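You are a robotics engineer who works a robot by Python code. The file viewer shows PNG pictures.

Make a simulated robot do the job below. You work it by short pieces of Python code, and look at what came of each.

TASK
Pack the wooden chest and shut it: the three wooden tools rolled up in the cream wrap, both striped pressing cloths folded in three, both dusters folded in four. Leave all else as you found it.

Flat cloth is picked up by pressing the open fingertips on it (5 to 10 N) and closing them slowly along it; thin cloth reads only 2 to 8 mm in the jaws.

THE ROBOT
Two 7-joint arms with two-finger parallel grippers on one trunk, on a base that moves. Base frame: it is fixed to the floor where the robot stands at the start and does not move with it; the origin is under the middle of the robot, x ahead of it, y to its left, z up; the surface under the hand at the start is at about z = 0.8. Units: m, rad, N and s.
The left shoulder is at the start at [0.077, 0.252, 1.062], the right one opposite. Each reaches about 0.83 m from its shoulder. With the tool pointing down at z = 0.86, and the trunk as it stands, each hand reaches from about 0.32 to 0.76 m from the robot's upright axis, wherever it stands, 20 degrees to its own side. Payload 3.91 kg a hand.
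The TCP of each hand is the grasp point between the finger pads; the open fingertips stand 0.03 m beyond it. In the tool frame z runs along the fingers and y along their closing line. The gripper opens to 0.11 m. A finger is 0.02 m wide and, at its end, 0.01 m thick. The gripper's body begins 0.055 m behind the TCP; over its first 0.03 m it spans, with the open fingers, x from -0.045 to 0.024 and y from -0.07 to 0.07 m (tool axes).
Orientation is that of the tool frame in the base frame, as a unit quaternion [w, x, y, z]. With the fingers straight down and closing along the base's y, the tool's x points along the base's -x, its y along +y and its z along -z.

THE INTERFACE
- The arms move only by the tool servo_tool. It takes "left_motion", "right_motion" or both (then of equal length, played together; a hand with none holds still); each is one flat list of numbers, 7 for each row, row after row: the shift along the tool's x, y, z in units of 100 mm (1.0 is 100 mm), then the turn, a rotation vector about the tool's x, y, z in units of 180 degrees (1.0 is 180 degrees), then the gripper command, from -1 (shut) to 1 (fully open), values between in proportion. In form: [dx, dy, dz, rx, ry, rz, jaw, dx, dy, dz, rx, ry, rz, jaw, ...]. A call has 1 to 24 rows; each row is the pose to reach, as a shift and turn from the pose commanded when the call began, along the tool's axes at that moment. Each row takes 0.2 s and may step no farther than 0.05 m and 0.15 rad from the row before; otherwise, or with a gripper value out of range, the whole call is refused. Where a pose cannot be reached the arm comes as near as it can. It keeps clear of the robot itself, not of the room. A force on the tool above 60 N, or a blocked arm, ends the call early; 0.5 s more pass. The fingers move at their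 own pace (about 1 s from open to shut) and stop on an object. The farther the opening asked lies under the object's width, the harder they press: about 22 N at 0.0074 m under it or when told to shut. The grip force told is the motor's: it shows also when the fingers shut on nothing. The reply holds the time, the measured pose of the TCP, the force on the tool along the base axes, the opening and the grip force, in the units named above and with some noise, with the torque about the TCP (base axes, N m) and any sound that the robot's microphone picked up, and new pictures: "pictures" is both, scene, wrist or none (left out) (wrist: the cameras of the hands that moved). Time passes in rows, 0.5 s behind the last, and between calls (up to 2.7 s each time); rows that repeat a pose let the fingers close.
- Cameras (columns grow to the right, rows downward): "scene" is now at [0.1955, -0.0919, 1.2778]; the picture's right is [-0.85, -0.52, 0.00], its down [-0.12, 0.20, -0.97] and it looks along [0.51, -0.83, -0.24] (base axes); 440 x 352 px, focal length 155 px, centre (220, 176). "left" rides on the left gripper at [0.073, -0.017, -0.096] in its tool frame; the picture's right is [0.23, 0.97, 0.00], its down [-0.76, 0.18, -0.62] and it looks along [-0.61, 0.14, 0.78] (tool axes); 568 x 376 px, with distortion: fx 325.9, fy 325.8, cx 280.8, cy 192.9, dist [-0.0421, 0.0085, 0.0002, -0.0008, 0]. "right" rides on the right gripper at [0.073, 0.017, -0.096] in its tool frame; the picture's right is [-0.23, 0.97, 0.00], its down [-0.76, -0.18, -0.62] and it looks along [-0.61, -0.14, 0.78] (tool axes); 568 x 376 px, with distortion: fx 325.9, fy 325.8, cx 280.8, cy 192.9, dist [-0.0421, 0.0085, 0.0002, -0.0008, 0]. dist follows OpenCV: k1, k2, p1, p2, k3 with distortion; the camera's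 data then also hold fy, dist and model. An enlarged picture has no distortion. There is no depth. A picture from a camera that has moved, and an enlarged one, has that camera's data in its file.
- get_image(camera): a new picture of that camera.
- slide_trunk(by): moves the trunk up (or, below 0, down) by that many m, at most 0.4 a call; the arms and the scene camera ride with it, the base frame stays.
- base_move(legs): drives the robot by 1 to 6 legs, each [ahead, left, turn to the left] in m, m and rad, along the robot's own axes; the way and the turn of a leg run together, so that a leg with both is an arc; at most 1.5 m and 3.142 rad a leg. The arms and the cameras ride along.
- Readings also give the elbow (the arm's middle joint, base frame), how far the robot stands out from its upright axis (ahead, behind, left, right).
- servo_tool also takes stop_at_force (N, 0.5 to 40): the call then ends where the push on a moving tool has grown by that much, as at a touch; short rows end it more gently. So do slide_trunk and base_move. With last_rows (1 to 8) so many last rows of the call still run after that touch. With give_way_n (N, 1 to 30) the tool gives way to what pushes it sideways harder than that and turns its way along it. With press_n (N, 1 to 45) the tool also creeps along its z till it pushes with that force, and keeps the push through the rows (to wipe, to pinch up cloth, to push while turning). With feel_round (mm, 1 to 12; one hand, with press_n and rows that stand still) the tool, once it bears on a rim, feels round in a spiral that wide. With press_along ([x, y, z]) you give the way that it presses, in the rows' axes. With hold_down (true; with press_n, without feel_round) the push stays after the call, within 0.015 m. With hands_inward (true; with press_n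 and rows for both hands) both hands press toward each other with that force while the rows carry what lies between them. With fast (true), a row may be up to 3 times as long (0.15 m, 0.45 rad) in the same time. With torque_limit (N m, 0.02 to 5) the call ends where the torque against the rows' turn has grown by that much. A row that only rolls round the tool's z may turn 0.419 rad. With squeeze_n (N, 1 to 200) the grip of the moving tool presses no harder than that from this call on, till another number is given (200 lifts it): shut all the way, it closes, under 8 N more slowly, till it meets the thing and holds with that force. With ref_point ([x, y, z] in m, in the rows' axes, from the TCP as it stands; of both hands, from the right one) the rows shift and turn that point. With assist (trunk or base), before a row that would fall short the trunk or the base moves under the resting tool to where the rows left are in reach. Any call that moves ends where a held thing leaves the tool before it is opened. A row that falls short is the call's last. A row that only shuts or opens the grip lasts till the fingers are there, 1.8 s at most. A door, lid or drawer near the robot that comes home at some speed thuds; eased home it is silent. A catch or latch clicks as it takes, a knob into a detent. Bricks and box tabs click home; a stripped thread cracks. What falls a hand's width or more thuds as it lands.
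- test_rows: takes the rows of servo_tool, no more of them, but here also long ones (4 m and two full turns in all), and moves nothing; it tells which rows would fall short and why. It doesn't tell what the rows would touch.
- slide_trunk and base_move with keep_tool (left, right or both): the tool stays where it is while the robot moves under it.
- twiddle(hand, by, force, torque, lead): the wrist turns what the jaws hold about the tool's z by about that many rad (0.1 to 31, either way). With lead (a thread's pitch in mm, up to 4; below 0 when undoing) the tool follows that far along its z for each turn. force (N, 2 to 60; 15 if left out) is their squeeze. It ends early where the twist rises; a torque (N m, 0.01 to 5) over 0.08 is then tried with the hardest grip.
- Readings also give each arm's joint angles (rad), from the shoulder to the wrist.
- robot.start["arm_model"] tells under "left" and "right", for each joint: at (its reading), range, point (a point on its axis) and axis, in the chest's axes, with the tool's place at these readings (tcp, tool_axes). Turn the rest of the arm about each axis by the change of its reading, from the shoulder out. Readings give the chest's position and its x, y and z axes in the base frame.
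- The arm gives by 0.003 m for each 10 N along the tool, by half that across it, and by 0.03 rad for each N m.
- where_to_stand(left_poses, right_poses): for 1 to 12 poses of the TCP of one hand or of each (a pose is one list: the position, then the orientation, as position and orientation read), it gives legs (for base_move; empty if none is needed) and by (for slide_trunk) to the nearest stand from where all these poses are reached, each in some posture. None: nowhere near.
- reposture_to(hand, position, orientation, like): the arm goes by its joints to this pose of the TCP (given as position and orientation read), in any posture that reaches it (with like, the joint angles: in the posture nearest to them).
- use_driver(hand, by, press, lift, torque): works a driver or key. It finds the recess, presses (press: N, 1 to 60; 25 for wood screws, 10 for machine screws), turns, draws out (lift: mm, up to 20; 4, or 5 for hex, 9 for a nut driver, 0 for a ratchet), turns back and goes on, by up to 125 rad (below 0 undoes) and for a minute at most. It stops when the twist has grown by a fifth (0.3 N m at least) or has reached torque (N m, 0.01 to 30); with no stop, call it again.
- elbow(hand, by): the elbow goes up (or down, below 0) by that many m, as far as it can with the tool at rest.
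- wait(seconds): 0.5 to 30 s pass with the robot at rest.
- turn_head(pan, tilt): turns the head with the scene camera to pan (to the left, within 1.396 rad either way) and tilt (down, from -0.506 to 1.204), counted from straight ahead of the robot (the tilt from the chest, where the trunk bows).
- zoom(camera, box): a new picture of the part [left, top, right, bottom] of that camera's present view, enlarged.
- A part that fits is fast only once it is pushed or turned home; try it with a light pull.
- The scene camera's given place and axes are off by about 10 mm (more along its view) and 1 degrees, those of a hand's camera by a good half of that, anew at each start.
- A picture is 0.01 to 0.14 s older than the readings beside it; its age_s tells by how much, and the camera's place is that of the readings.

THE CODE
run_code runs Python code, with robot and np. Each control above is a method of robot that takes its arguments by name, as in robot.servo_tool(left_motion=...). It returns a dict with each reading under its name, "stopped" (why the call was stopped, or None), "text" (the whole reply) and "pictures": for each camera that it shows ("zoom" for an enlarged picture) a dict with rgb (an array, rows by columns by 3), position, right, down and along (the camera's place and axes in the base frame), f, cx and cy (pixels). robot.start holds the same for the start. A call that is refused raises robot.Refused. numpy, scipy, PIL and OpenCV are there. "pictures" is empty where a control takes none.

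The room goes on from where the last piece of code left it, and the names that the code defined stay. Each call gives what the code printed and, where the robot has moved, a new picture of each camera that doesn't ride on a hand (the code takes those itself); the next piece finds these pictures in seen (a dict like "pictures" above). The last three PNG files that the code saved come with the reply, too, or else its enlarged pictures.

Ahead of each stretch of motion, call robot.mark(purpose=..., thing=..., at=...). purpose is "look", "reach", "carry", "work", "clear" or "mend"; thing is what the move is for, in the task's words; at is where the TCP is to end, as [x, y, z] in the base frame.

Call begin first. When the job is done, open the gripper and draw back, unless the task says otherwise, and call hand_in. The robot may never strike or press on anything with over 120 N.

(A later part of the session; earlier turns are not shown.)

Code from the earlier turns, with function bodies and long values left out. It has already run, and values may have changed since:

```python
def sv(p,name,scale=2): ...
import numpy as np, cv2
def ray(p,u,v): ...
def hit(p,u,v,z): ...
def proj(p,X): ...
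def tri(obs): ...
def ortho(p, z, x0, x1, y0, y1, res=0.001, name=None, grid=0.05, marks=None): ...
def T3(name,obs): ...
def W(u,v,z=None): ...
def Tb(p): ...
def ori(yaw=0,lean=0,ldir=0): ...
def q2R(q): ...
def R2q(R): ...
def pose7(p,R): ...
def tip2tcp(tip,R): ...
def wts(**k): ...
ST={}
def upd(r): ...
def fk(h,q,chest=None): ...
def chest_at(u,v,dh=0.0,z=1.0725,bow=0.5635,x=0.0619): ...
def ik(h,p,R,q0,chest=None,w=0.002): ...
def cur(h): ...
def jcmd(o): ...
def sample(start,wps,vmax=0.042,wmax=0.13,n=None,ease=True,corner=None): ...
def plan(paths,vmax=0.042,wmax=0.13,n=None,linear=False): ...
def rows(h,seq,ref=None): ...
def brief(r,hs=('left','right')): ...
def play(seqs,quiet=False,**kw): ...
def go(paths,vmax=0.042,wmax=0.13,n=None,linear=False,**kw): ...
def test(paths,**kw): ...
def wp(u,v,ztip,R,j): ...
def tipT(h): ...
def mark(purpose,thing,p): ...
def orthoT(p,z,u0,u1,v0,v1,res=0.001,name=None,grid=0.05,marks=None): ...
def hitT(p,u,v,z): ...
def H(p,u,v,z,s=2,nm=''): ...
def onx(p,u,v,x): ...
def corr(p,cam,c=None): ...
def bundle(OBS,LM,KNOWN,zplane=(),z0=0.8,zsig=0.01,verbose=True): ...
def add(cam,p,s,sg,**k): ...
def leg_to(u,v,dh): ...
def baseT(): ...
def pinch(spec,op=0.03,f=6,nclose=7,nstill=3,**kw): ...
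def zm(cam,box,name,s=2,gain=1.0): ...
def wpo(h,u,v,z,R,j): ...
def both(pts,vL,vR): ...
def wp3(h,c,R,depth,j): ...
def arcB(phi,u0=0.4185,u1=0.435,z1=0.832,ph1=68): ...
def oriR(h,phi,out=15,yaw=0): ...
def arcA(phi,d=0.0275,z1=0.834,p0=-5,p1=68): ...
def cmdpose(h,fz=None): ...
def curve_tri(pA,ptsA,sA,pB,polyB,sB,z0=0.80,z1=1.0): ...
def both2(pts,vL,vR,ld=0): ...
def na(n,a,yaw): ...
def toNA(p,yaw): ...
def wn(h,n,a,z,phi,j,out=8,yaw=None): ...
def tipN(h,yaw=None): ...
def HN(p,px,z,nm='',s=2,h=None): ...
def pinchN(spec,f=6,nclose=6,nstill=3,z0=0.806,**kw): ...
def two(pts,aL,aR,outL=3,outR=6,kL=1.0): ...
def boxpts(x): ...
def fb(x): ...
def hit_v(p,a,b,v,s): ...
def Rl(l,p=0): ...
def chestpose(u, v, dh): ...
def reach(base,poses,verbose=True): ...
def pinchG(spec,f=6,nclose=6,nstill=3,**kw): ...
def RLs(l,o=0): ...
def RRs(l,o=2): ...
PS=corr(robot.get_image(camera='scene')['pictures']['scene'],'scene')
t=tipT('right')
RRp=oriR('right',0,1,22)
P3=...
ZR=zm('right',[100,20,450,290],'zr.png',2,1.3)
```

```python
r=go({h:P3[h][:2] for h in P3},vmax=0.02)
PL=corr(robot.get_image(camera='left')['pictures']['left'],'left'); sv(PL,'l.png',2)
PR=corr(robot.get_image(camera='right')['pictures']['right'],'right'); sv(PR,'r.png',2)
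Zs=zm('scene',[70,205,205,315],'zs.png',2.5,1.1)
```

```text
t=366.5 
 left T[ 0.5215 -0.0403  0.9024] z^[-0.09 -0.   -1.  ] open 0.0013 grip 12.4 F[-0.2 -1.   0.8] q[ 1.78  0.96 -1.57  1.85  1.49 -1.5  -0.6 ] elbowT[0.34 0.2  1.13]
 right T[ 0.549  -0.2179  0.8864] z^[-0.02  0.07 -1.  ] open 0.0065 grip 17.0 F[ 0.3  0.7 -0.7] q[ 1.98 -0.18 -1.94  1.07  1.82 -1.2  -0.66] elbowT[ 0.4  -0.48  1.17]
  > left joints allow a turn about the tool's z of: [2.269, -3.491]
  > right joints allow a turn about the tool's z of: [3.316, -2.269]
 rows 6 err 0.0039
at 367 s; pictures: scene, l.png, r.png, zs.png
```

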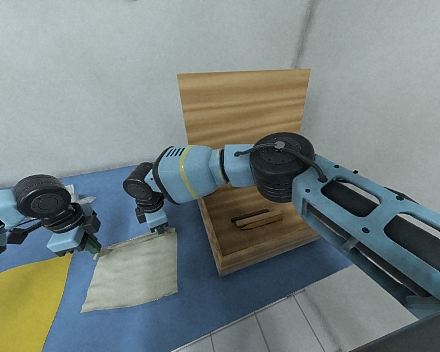

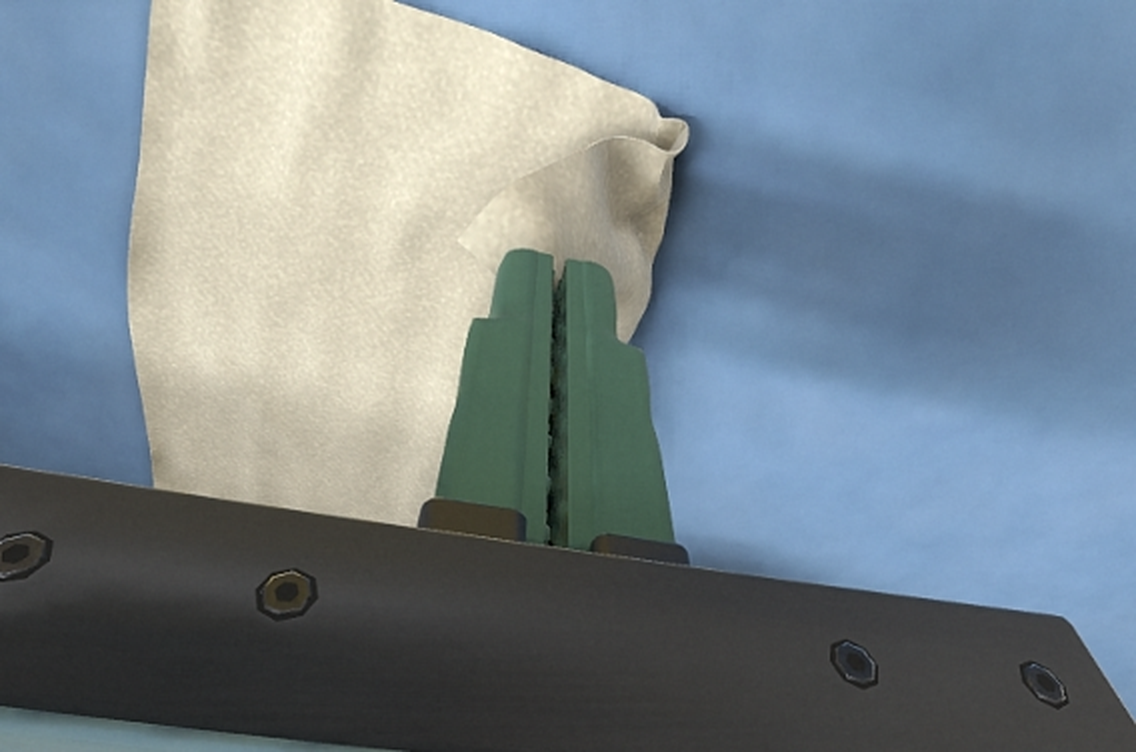

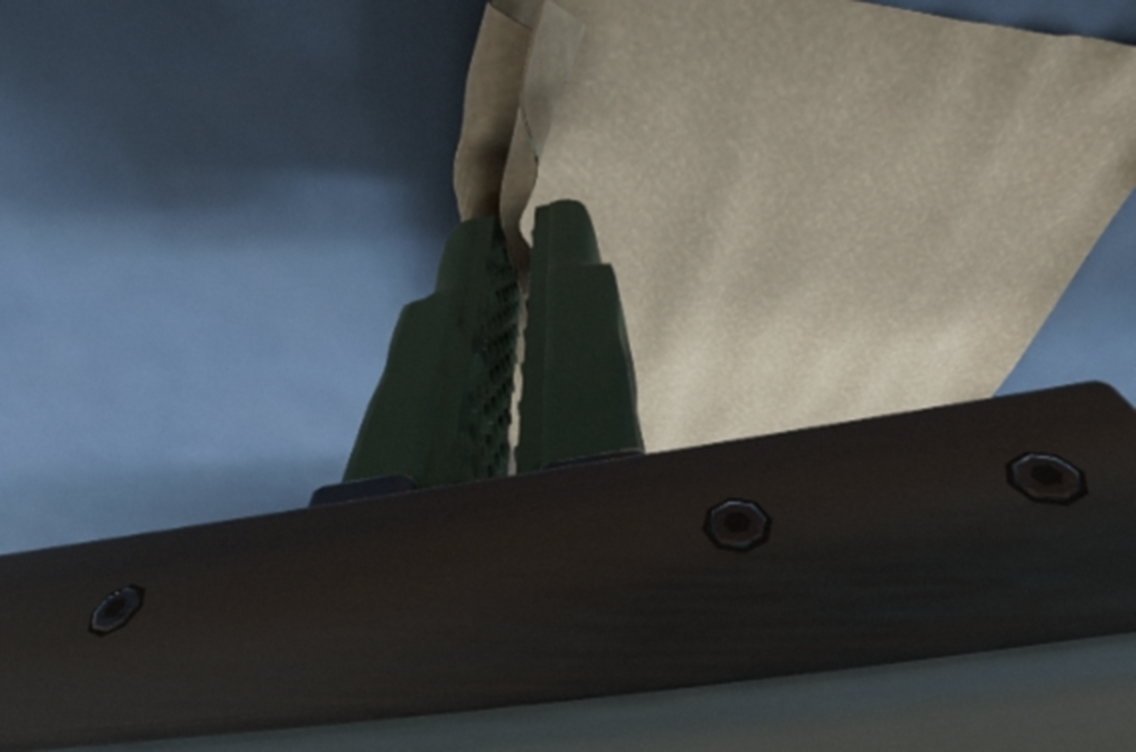

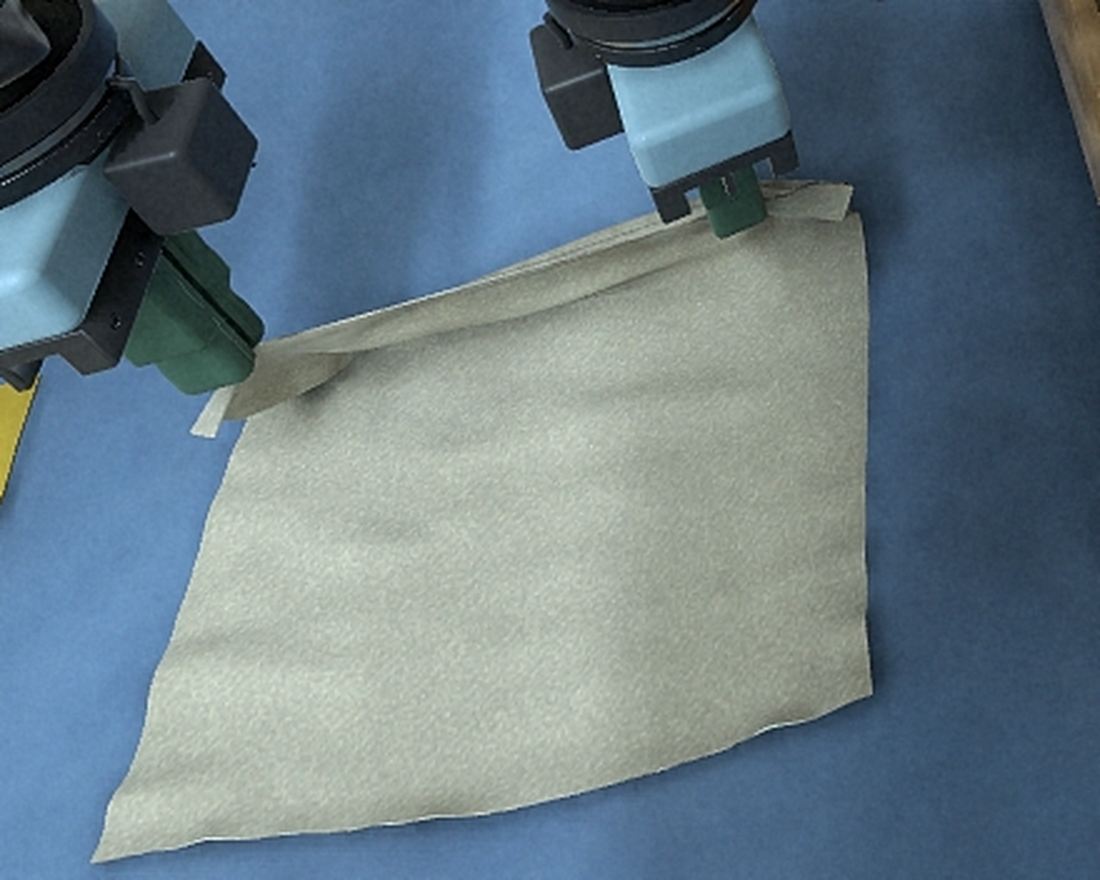

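```python
H(PS,444,728,0.802,2.5,'NR before');H(PS,203,780,0.802,2.5,'NL before')
H(Zs,872,692,0.802,2.5,'NR now');H(Zs,92,862,0.802,2.5,'NL now')
ZR=zm('right',[200,0,340,160],'zr.png',2,1.5)
Zs2=zm('scene',[135,215,190,259],'zs.png',2.5,1.1)
```

```text
NR before [ 0.3715 -0.2388  0.802 ]
NL before [0.4023 0.0035 0.802 ]
NR now [ 0.3714 -0.2394  0.802 ]
NL now [0.402  0.0044 0.802 ]
at 367 s; pictures: zr.png, zs.png
```

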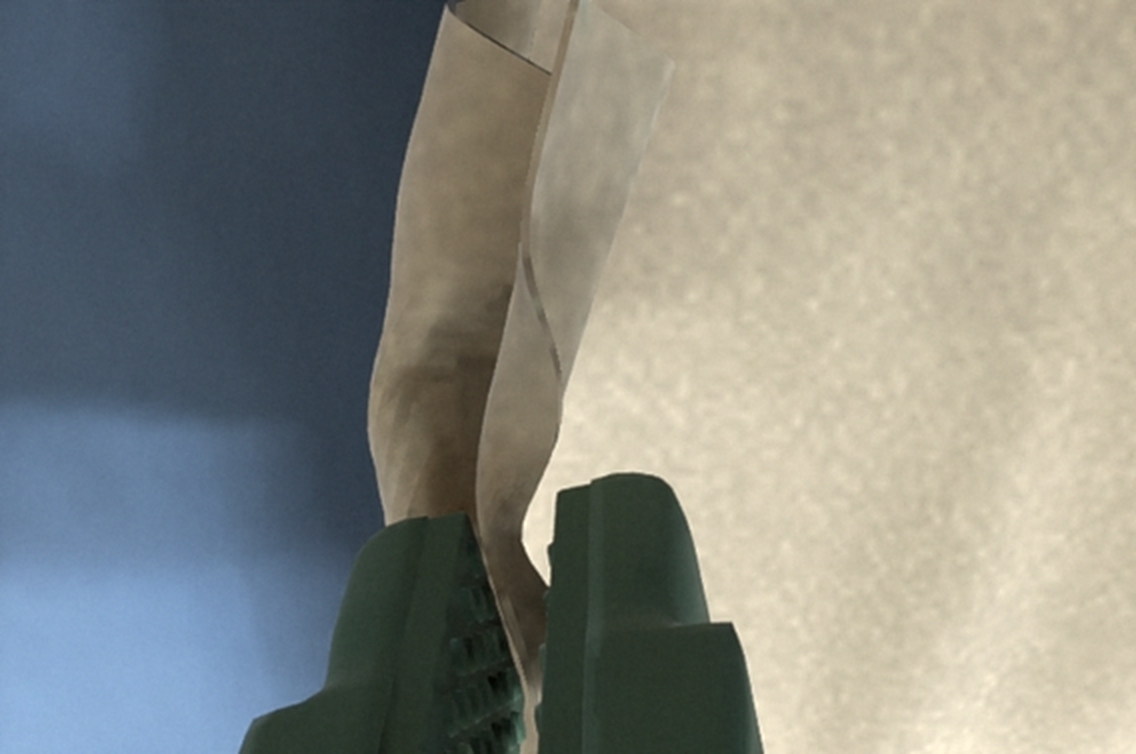

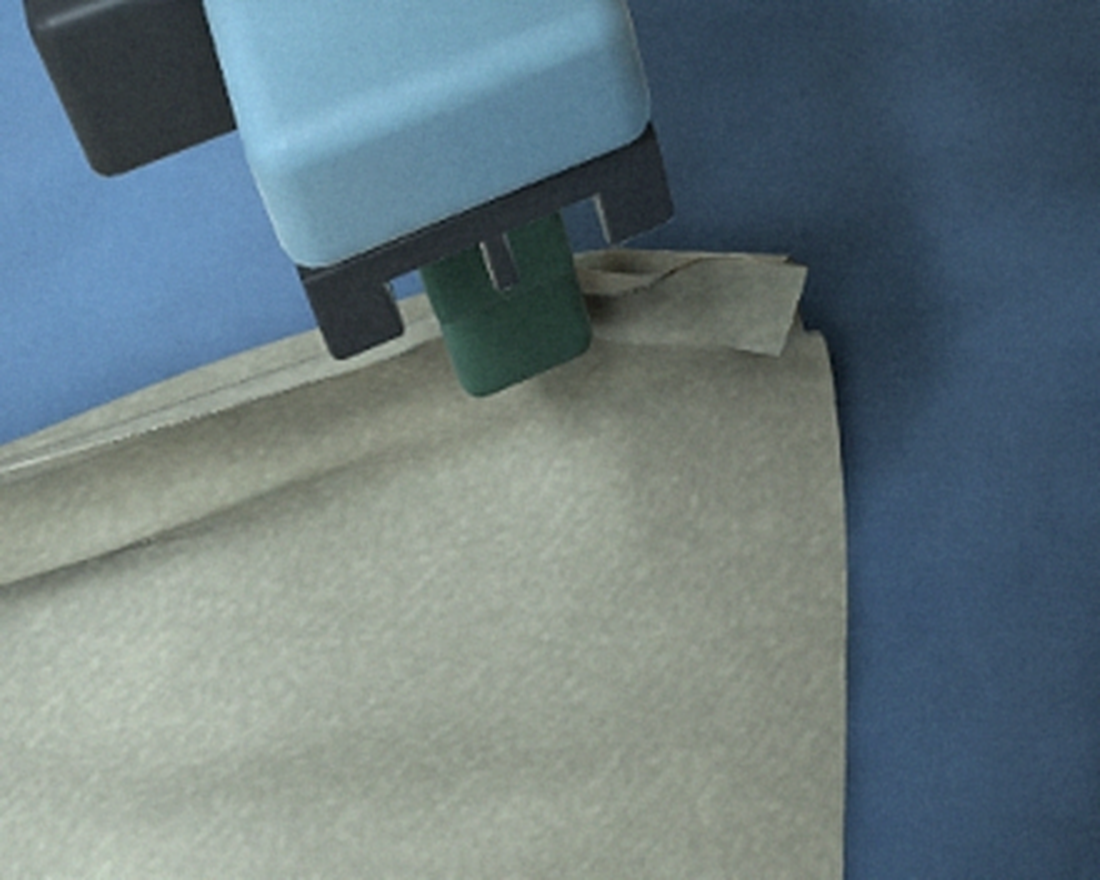

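```python
P3={'left':[wp(0.585,-0.04,0.858,oriR('left',-14,0,-5),0),wp(0.626,-0.043,0.812,oriR('left',-25,0,-7),0)],
    'right':[wp(0.588,-0.215,0.85,oriR('right',0,8,2),0),wp(0.613,-0.217,0.818,oriR('right',0,12,-5),0)]}
t=test(P3,vmax=0.02)
if 'every' in t['text']:
    r=go(P3,vmax=0.02)
    r=play({'left':[wp(0.628,-0.043,0.815,oriR('left',-25,0,-7),0.016)],'right':[wp(0.615,-0.217,0.82,oriR('right',0,12,-5),0.022)]},quiet=True)
    r=go({'left':[wp(0.638,-0.043,0.835,oriR('left',-20,0,-7),0.02),wp(0.61,-0.045,0.88,oriR('left',0,0,-7),0.03)],'right':[wp(0.618,-0.22,0.84,oriR('right',3,12,-5),0.024),wp(0.59,-0.24,0.90,oriR('right',0,5,0),0.03)]},vmax=0.03)
Zs=zm('scene',[70,200,205,315],'zs.png',2.5,1.1)
PL=corr(robot.get_image(camera='left')['pictures']['left'],'left'); sv(PL,'l.png',2)
PR=corr(robot.get_image(camera='right')['pictures']['right'],'right'); sv(PR,'r.png',2)
```

```text
N 7 every row is in reach
t=368.7 
 left T[ 0.6383 -0.0432  0.8394] z^[-0.42  0.05 -0.91] open 0.0013 grip 12.2 F[0.  0.9 1.1] q[ 1.71  0.36 -1.59  0.63  1.61 -1.74 -1.34] elbowT[0.43 0.02 1.09]
 right T[ 0.6122 -0.2229  0.8477] z^[ 0.02  0.2  -0.98] open 0.0063 grip 16.6 F[ 0.1  0.2 -0.7] q[ 1.82 -0.22 -1.88  0.73  1.81 -1.11 -0.65] elbowT[ 0.4  -0.47  1.12]
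  > left joints allow a turn about the tool's z of: [1.571, -4.363]
  > right joints allow a turn about the tool's z of: [3.665, -2.269]
 rows 7 err 0.0014
t=371.4 
 left T[ 0.6099 -0.0455  0.9109] z^[ 0.  0. -1.] open 0.0302 grip 0.1 F[-0.5  0.1  1. ] q[ 1.82  0.8  -1.57  1.54  1.46 -1.46 -0.87] elbowT[0.38 0.16 1.14]
 right T[ 0.5899 -0.2428  0.9307] z^[ 0.    0.09 -1.  ] open 0.0302 grip 0.0 F[ 0.4 -0.3 -0.5] q[ 2.03 -0.13 -1.89  1.    1.85 -1.26 -0.56] elbowT[ 0.41 -0.5   1.18]
  > left joints allow a turn about the tool's z of: [2.094, -3.84]
  > right joints allow a turn about the tool's z of: [3.665, -2.443]
 rows 4 err 0.0010
at 371 s; pictures: scene, zs.png, l.png, r.png
```

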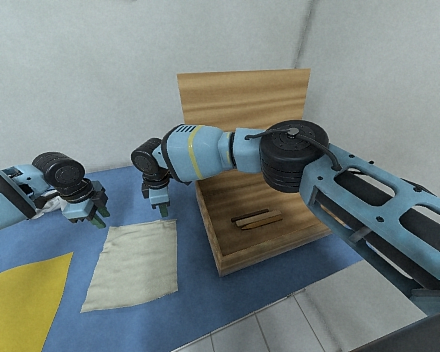

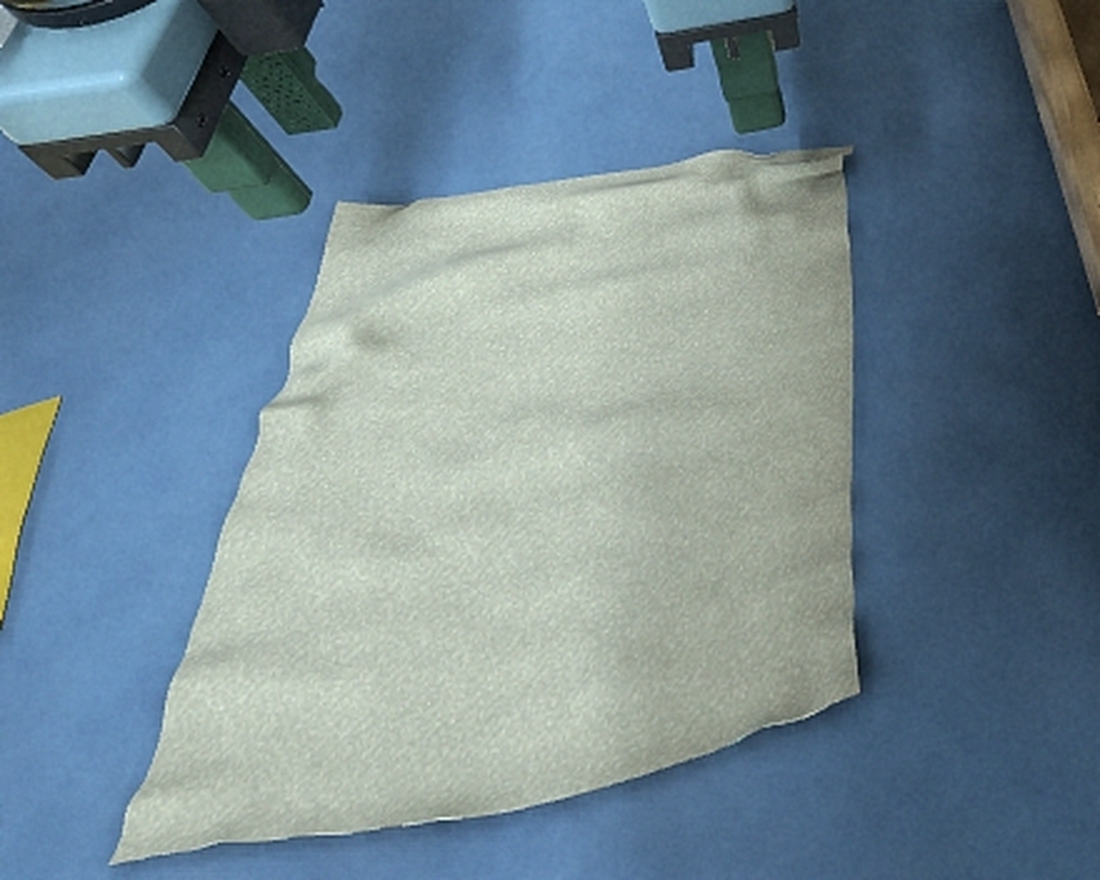

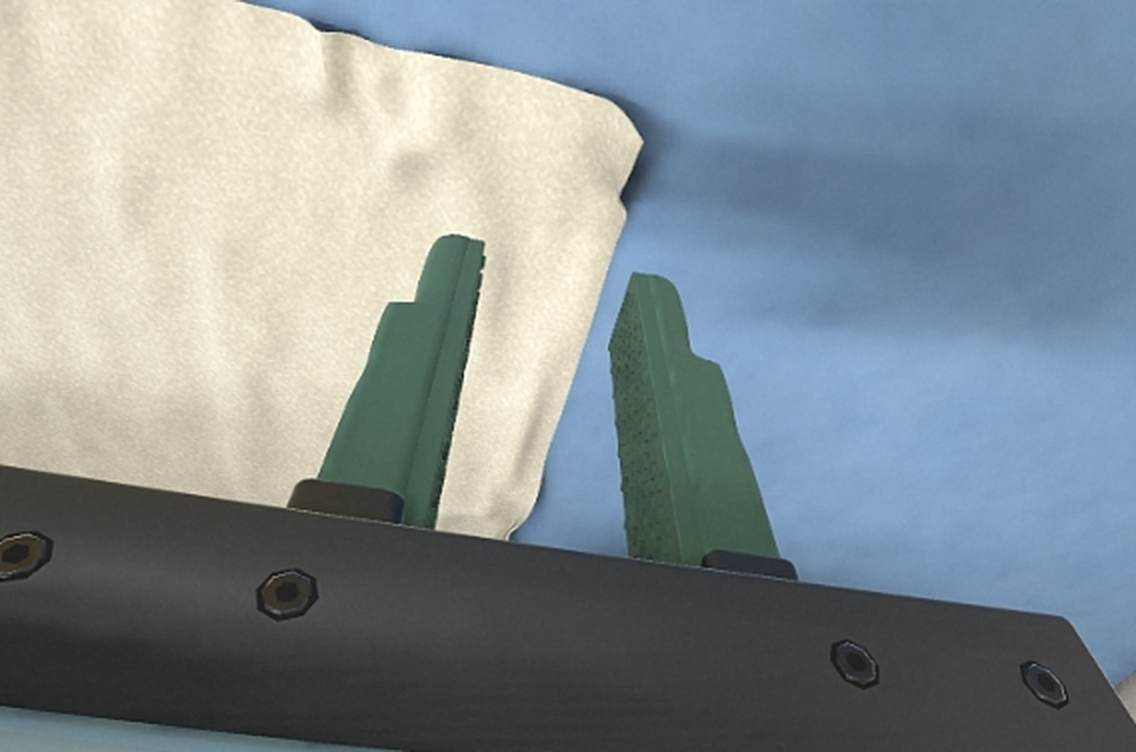

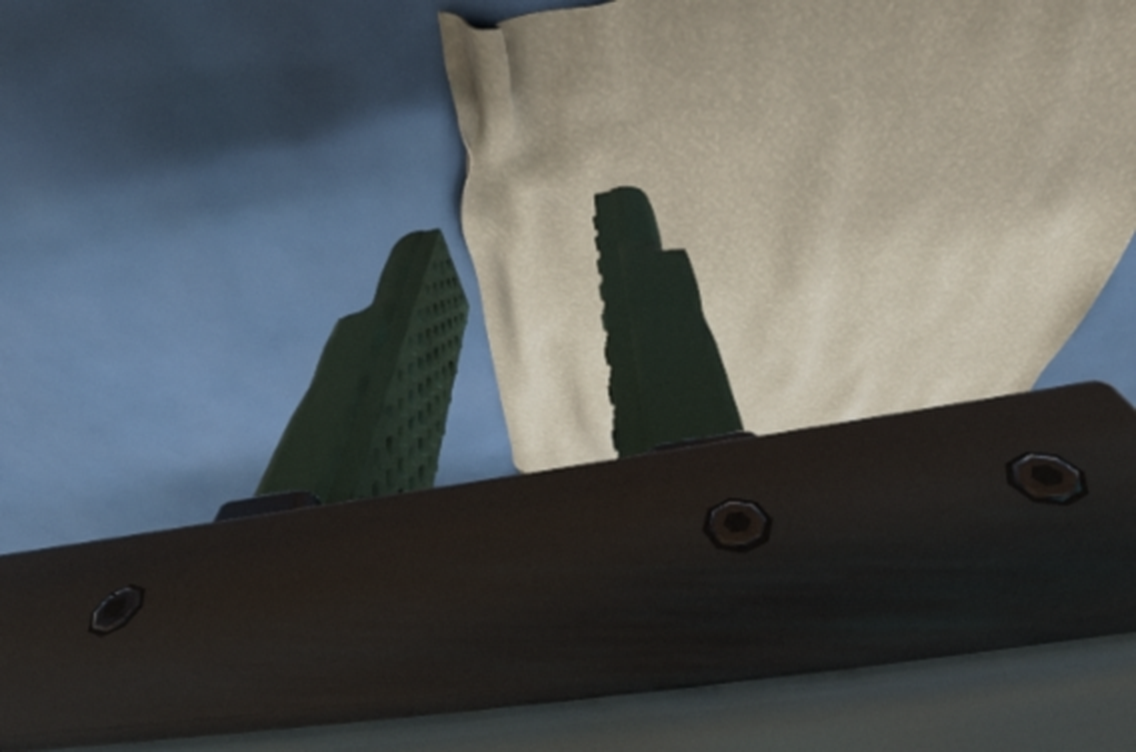

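```python
C={}
for nm,px in [('FL',(336,202)),('FR',(853,147)),('NR',(860,691)),('NL',(109,864)),('nearmid',(540,803)),('farmid',(580,180)),('Lmid',(232,505)),('Rmid',(852,420))]: C[nm]=H(Zs,px[0],px[1],0.803,2.5,nm)
print(np.linalg.norm(C['FL']-C['NL']),np.linalg.norm(C['FR']-C['NR']),np.linalg.norm(C['FL']-C['FR']),np.linalg.norm(C['NL']-C['NR']),np.linalg.norm(C['nearmid']-C['farmid']))
for px in [(735,745),(800,815),(860,870)]: H(PS,px[0],px[1],0,2.5,'wall foot')
PS=corr(robot.get_image(camera='scene')['pictures']['scene'],'scene')
Zt=zm('scene',[225,195,290,245],'zt.png',2.5,1.5)
Zw=zm('scene',[270,270,400,352],'zw.png',2.5,1.0)
YW=-6.5
ca=(toNA(C['Lmid'],YW)[1]+toNA(C['Rmid'],YW)[1])/2; print([toNA(C[k],YW).round(3) for k in C],ca)
for out in (0,8,15):
    g=na(toNA(C['nearmid'],YW)[0]+0.115,ca,YW); print(g,out); test({'right':[wpo('right',g[0],g[1],0.9,oriR('right',0,out,YW),0),wpo('right',g[0],g[1],0.805,oriR('right',0,out,YW),0)]})
```

```text
FL [ 0.6482 -0.0208  0.803 ]
FR [ 0.6046 -0.2634  0.803 ]
NR [ 0.3737 -0.2406  0.803 ]
NL [0.4016 0.0044 0.803 ]
nearmid [ 0.3749 -0.1315  0.803 ]
farmid [ 0.6258 -0.1327  0.803 ]
Lmid [ 0.5125 -0.0069  0.803 ]
Rmid [ 0.4707 -0.2483  0.803 ]
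0.2479368223379093 0.23205387103789477 0.24648593557691684 0.24665498772115477 0.25088167341389744
wall foot [ 0.2878 -0.8873  0.    ]
wall foot [ 0.1204 -0.9534  0.    ]
wall foot [ 0.0032 -1.0171  0.    ]
[array([ 0.646, -0.053]), array([0.631, 0.193]), array([0.399, 0.197]), array([ 0.398, -0.05 ]), array([0.387, 0.088]), array([0.637, 0.061]), array([ 0.51 , -0.051]), array([0.496, 0.193])] 0.07111251780726183
(np.float64(0.4911208551627546), np.float64(-0.12752875017161586)) 0
N 8 right hand would fall short: row 3, 4, 5, 6, 7, 8 (row 3: the arm would meet the robot's body; short by 0.007 m and 0.0 rad; no clear posture reaches the last pose from here; it does with the base 0.071 m ahead and 0.071 to the left; it does with the tool turned by [0.244, -0.07, 0.0] rad about the base axes; with assist the robot looks for a place from which the rows are in reach)
(np.float64(0.4911208551627546), np.float64(-0.12752875017161586)) 8
N 8 every row is in reach
(np.float64(0.4911208551627546), np.float64(-0.12752875017161586)) 15
N 8 every row is in reach
at 371 s; pictures: scene, zt.png, zw.png
```

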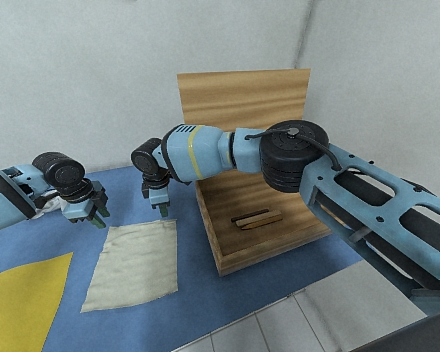

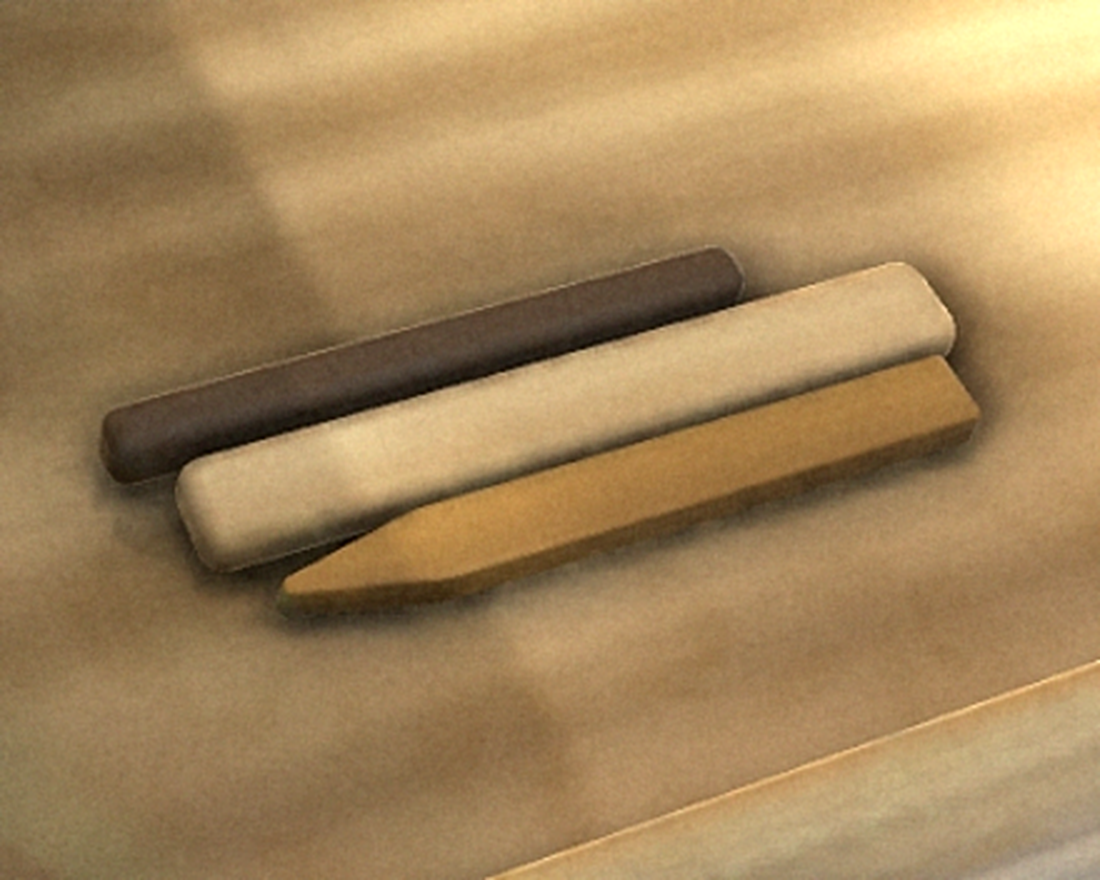

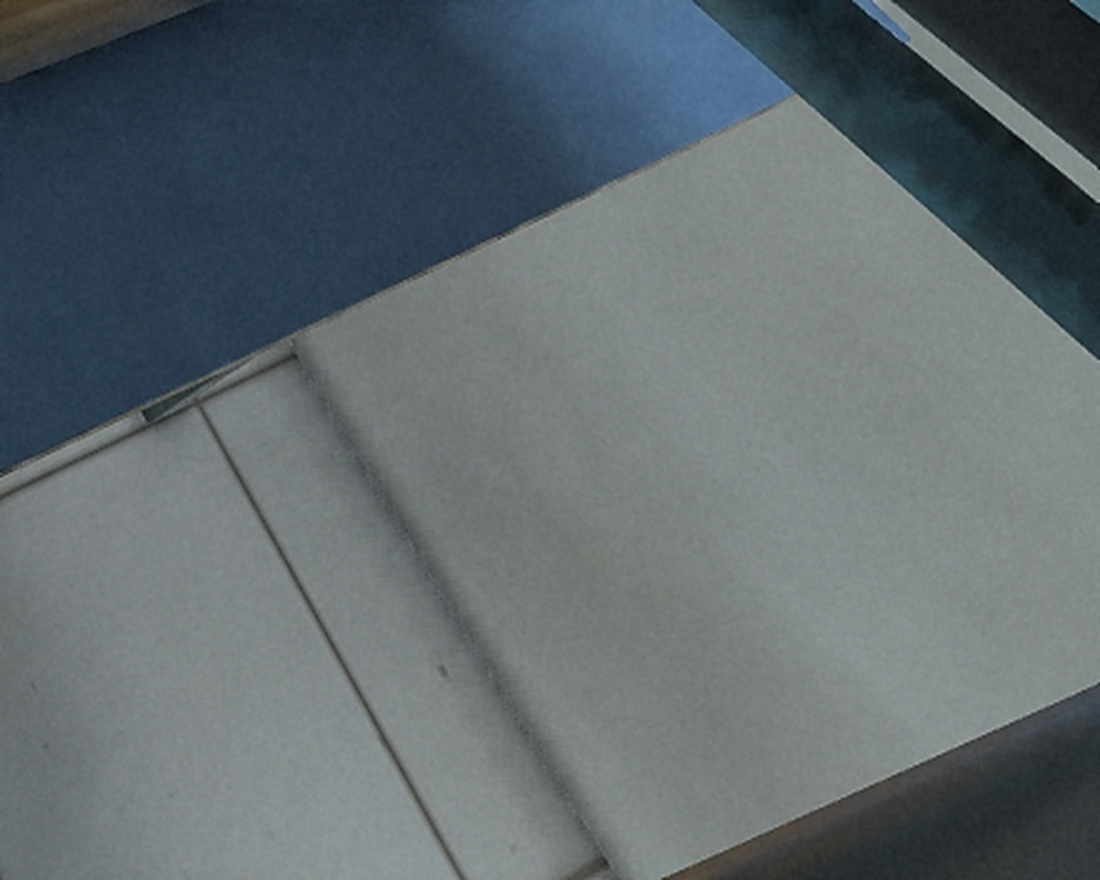

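```python
H(Zw,300,360,0,2.5,'wall');H(Zw,605,860,0,2.5,'wall')
RRo=oriR('right',0,10,0)
mark('mend','wooden tools',tip2tcp(W(0.51,-0.56,0.83),RRo))
P={'right':[wp(0.56,-0.27,0.97,oriR('right',0,8,0),0.034),wp(0.525,-0.43,0.975,RRo,0.034),wp(0.511,-0.545,0.93,RRo,0.034),wp(0.511,-0.558,0.865,RRo,0.034)],
   'left':[wp(0.58,0.0,0.89,RLs(0,2),0.024),wp(0.52,0.04,0.885,RLs(0,3),0.024),wp(0.475,0.06,0.875,oriR('left',0,5,YW),0.024),wp(0.46,0.065,0.87,oriR('left',0,5,YW),0.024)]}
r=go(P)
ZR=zm('right',[100,0,450,290],'zr.png',2,1.2)
Zt=zm('scene',[220,185,295,245],'zt.png',2.5,1.5)
```

```text
wall [ 0.2996 -0.9919  0.    ]
wall [ 0.0041 -0.9969  0.    ]
t=374.2 
 right T[ 0.5108 -0.5632  0.8925] z^[ 0.    0.18 -0.98] open 0.0333 grip 0.0 F[-0.2 -0.2 -0.4] q[ 2.08  0.84 -2.01  1.79  1.7  -1.07 -0.77] elbowT[ 0.3  -0.79  1.19]
 left T[0.4602 0.0682 0.9001] z^[-0.01 -0.09 -1.  ] open 0.0243 grip 0.0 F[-0.5 -0.1  1.1] q[ 1.73  1.38 -1.59  2.06  1.49 -1.32 -0.94] elbowT[0.22 0.27 1.15]
  > left joints allow a turn about the tool's z of: [1.92, -3.84]
  > right joints allow a turn about the tool's z of: [3.84, -2.094]
 rows 12 err 0.0021
at 374 s; pictures: scene, zr.png, zt.png
```

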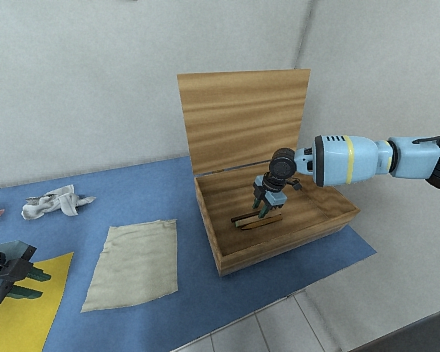

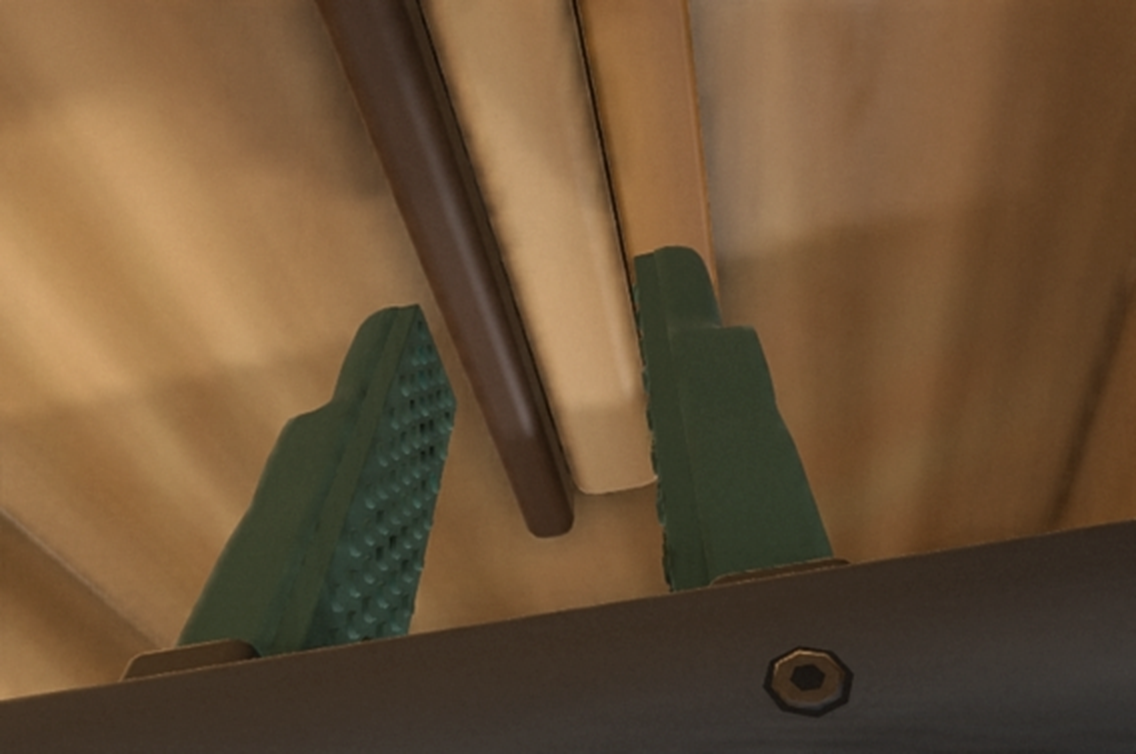

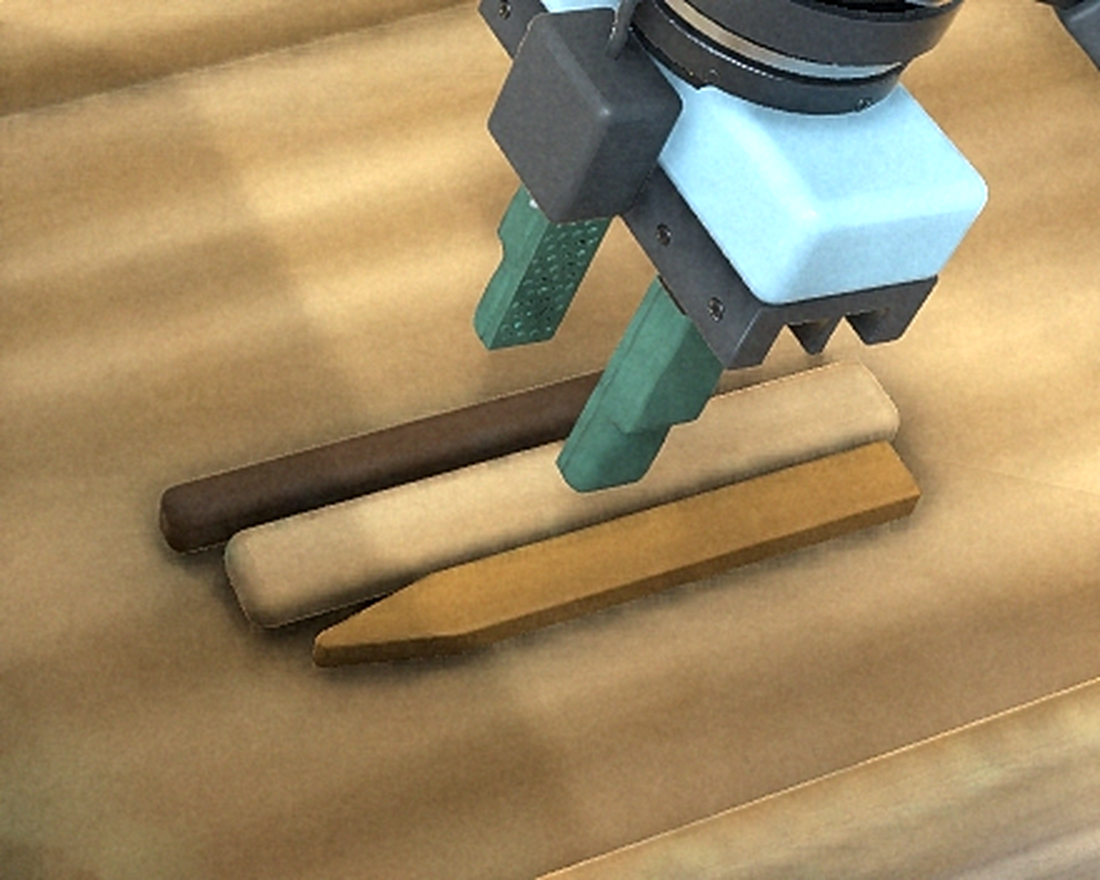

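```python
for nm,px,z in [('dark far',(290,5),0.824),('dark far',(525,525),0.824),('dark near',(405,5),0.828),('dark near',(572,520),0.826),('dark Lend',(550,536),0.829),('pale far',(420,5),0.822),('pale near',(572,5),0.822),('pale near',(630,270),0.822),('pale Lend',(615,492),0.827),('or near',(692,5),0.822),('or near',(712,240),0.822)]: H(ZR,px[0],px[1],z,2,nm)
for nm,px,z in [('pale L',(240,560),0.822),('pale R',(885,385),0.822),('or tip',(316,640),0.817),('or R',(905,465),0.817),('dark L',(170,498),0.825)]: H(Zt,px[0],px[1],z,2.5,nm)
```

```text
dark far [ 0.5414 -0.6024  0.824 ]
dark far [ 0.5406 -0.4681  0.824 ]
dark near [ 0.5228 -0.5993  0.828 ]
dark near [ 0.5269 -0.469   0.826 ]
dark Lend [ 0.5336 -0.4675  0.829 ]
pale far [ 0.5218 -0.5971  0.822 ]
pale near [ 0.4978 -0.5913  0.822 ]
pale near [ 0.4975 -0.54    0.822 ]
pale Lend [ 0.5132 -0.4782  0.827 ]
or near [ 0.4787 -0.5867  0.822 ]
or near [ 0.48   -0.5428  0.822 ]
pale L [ 0.5099 -0.4719  0.822 ]
pale R [ 0.5068 -0.6593  0.822 ]
or tip [ 0.4864 -0.4831  0.817 ]
or R [ 0.486 -0.653  0.817]
dark L [ 0.5302 -0.4606  0.825 ]
at 374 s; pictures: none, as the robot has not moved
```

```python
vv=-0.556
r=go({'right':[wp(0.510,vv,0.842,RRo,0.034)]},vmax=0.02,quiet=True)
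r=go({'right':[wp(0.510,vv,0.829,RRo,0.034)]},vmax=0.003,stop_at_force=1.2,quiet=True)
z=tipT('right')[2]; print('dark top',z,r['stopped'])
z-=0.0005
r=play({'right':[wp(0.510+0.003*k,vv,z,RRo,0.034+0.006*k) for k in range(1,5)]+[wp(0.528,vv,z+0.002,RRo,0.07),wp(0.532,vv,z+0.001,RRo,0.078)]},quiet=True)
ZR=zm('right',[50,0,450,290],'zr.png',2,1.2)
Zt=zm('scene',[220,185,295,245],'zt.png',2.5,1.5)
```

```text
dark top 0.8329673679787506 stopped in row 5 (right hand): the force on the tool changed by as much as was asked; the commanded pose now lies on the row's line, as far along as the tool got
at 378 s; pictures: scene, zr.png, zt.png
```

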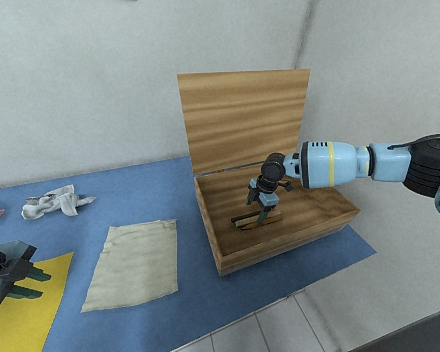

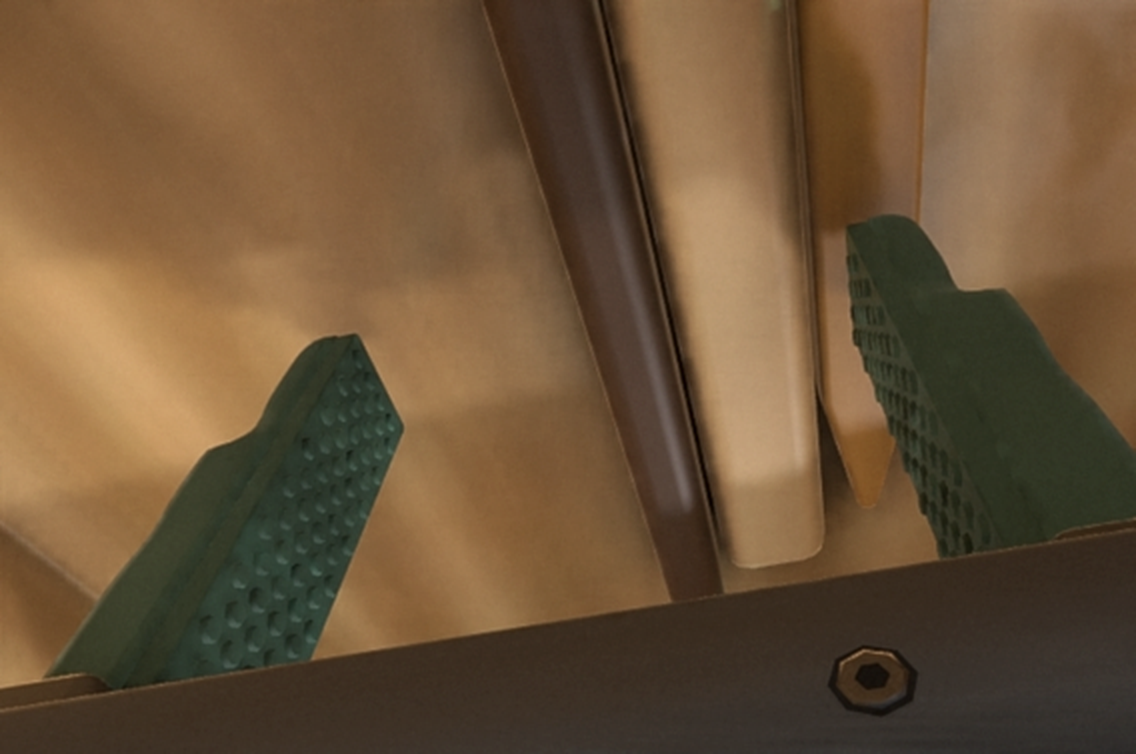

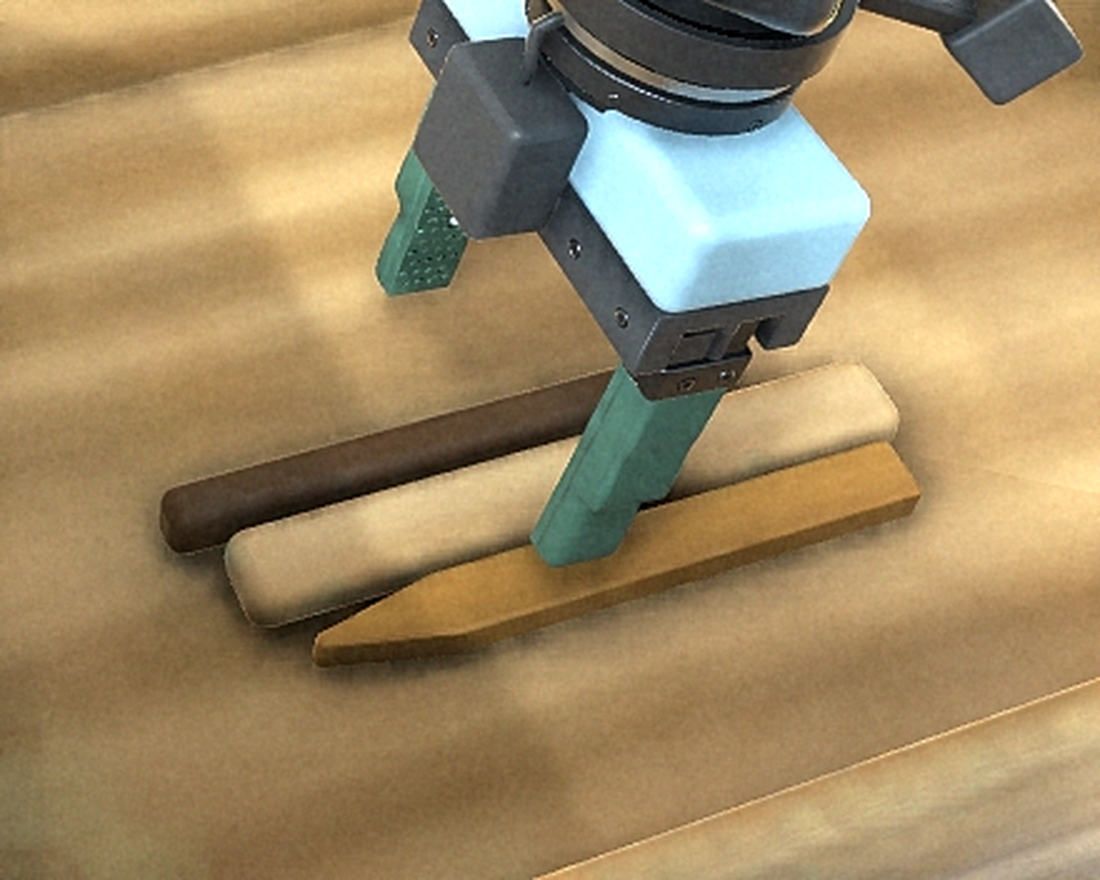

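```python
r=go({'right':[wp(0.532,-0.563,0.828,RRo,0.078)]},n=1,quiet=True)
z=tipT('right')[2]
r=play({'right':[wp(0.532,-0.563,z,RRo,0.078)]*3+[wp(0.532-0.005*k,-0.563,z,RRo,0.078) for k in range(1,5)]},press_n=2.5,quiet=True)
print('orange',tipT('right'),ST['right_ft_force'])
r=go({'right':[wp(0.510,-0.56,0.837,RRo,0.07),wp(0.504,-0.545,0.837,RRo,0.048),wp(0.504,-0.545,0.833,RRo,0.048)]},vmax=0.012,quiet=True)
ZR=zm('right',[50,0,450,290],'zr.png',2,1.2)
Zt=zm('scene',[220,185,295,245],'zt.png',2.5,1.5); print(tipT('right'))
```

```text
orange [ 0.51195792 -0.56197941  0.82605766] [-0.3, 0.5, 1.1]
[ 0.50484708 -0.54518211  0.83285755]
at 382 s; pictures: scene, zr.png, zt.png
```

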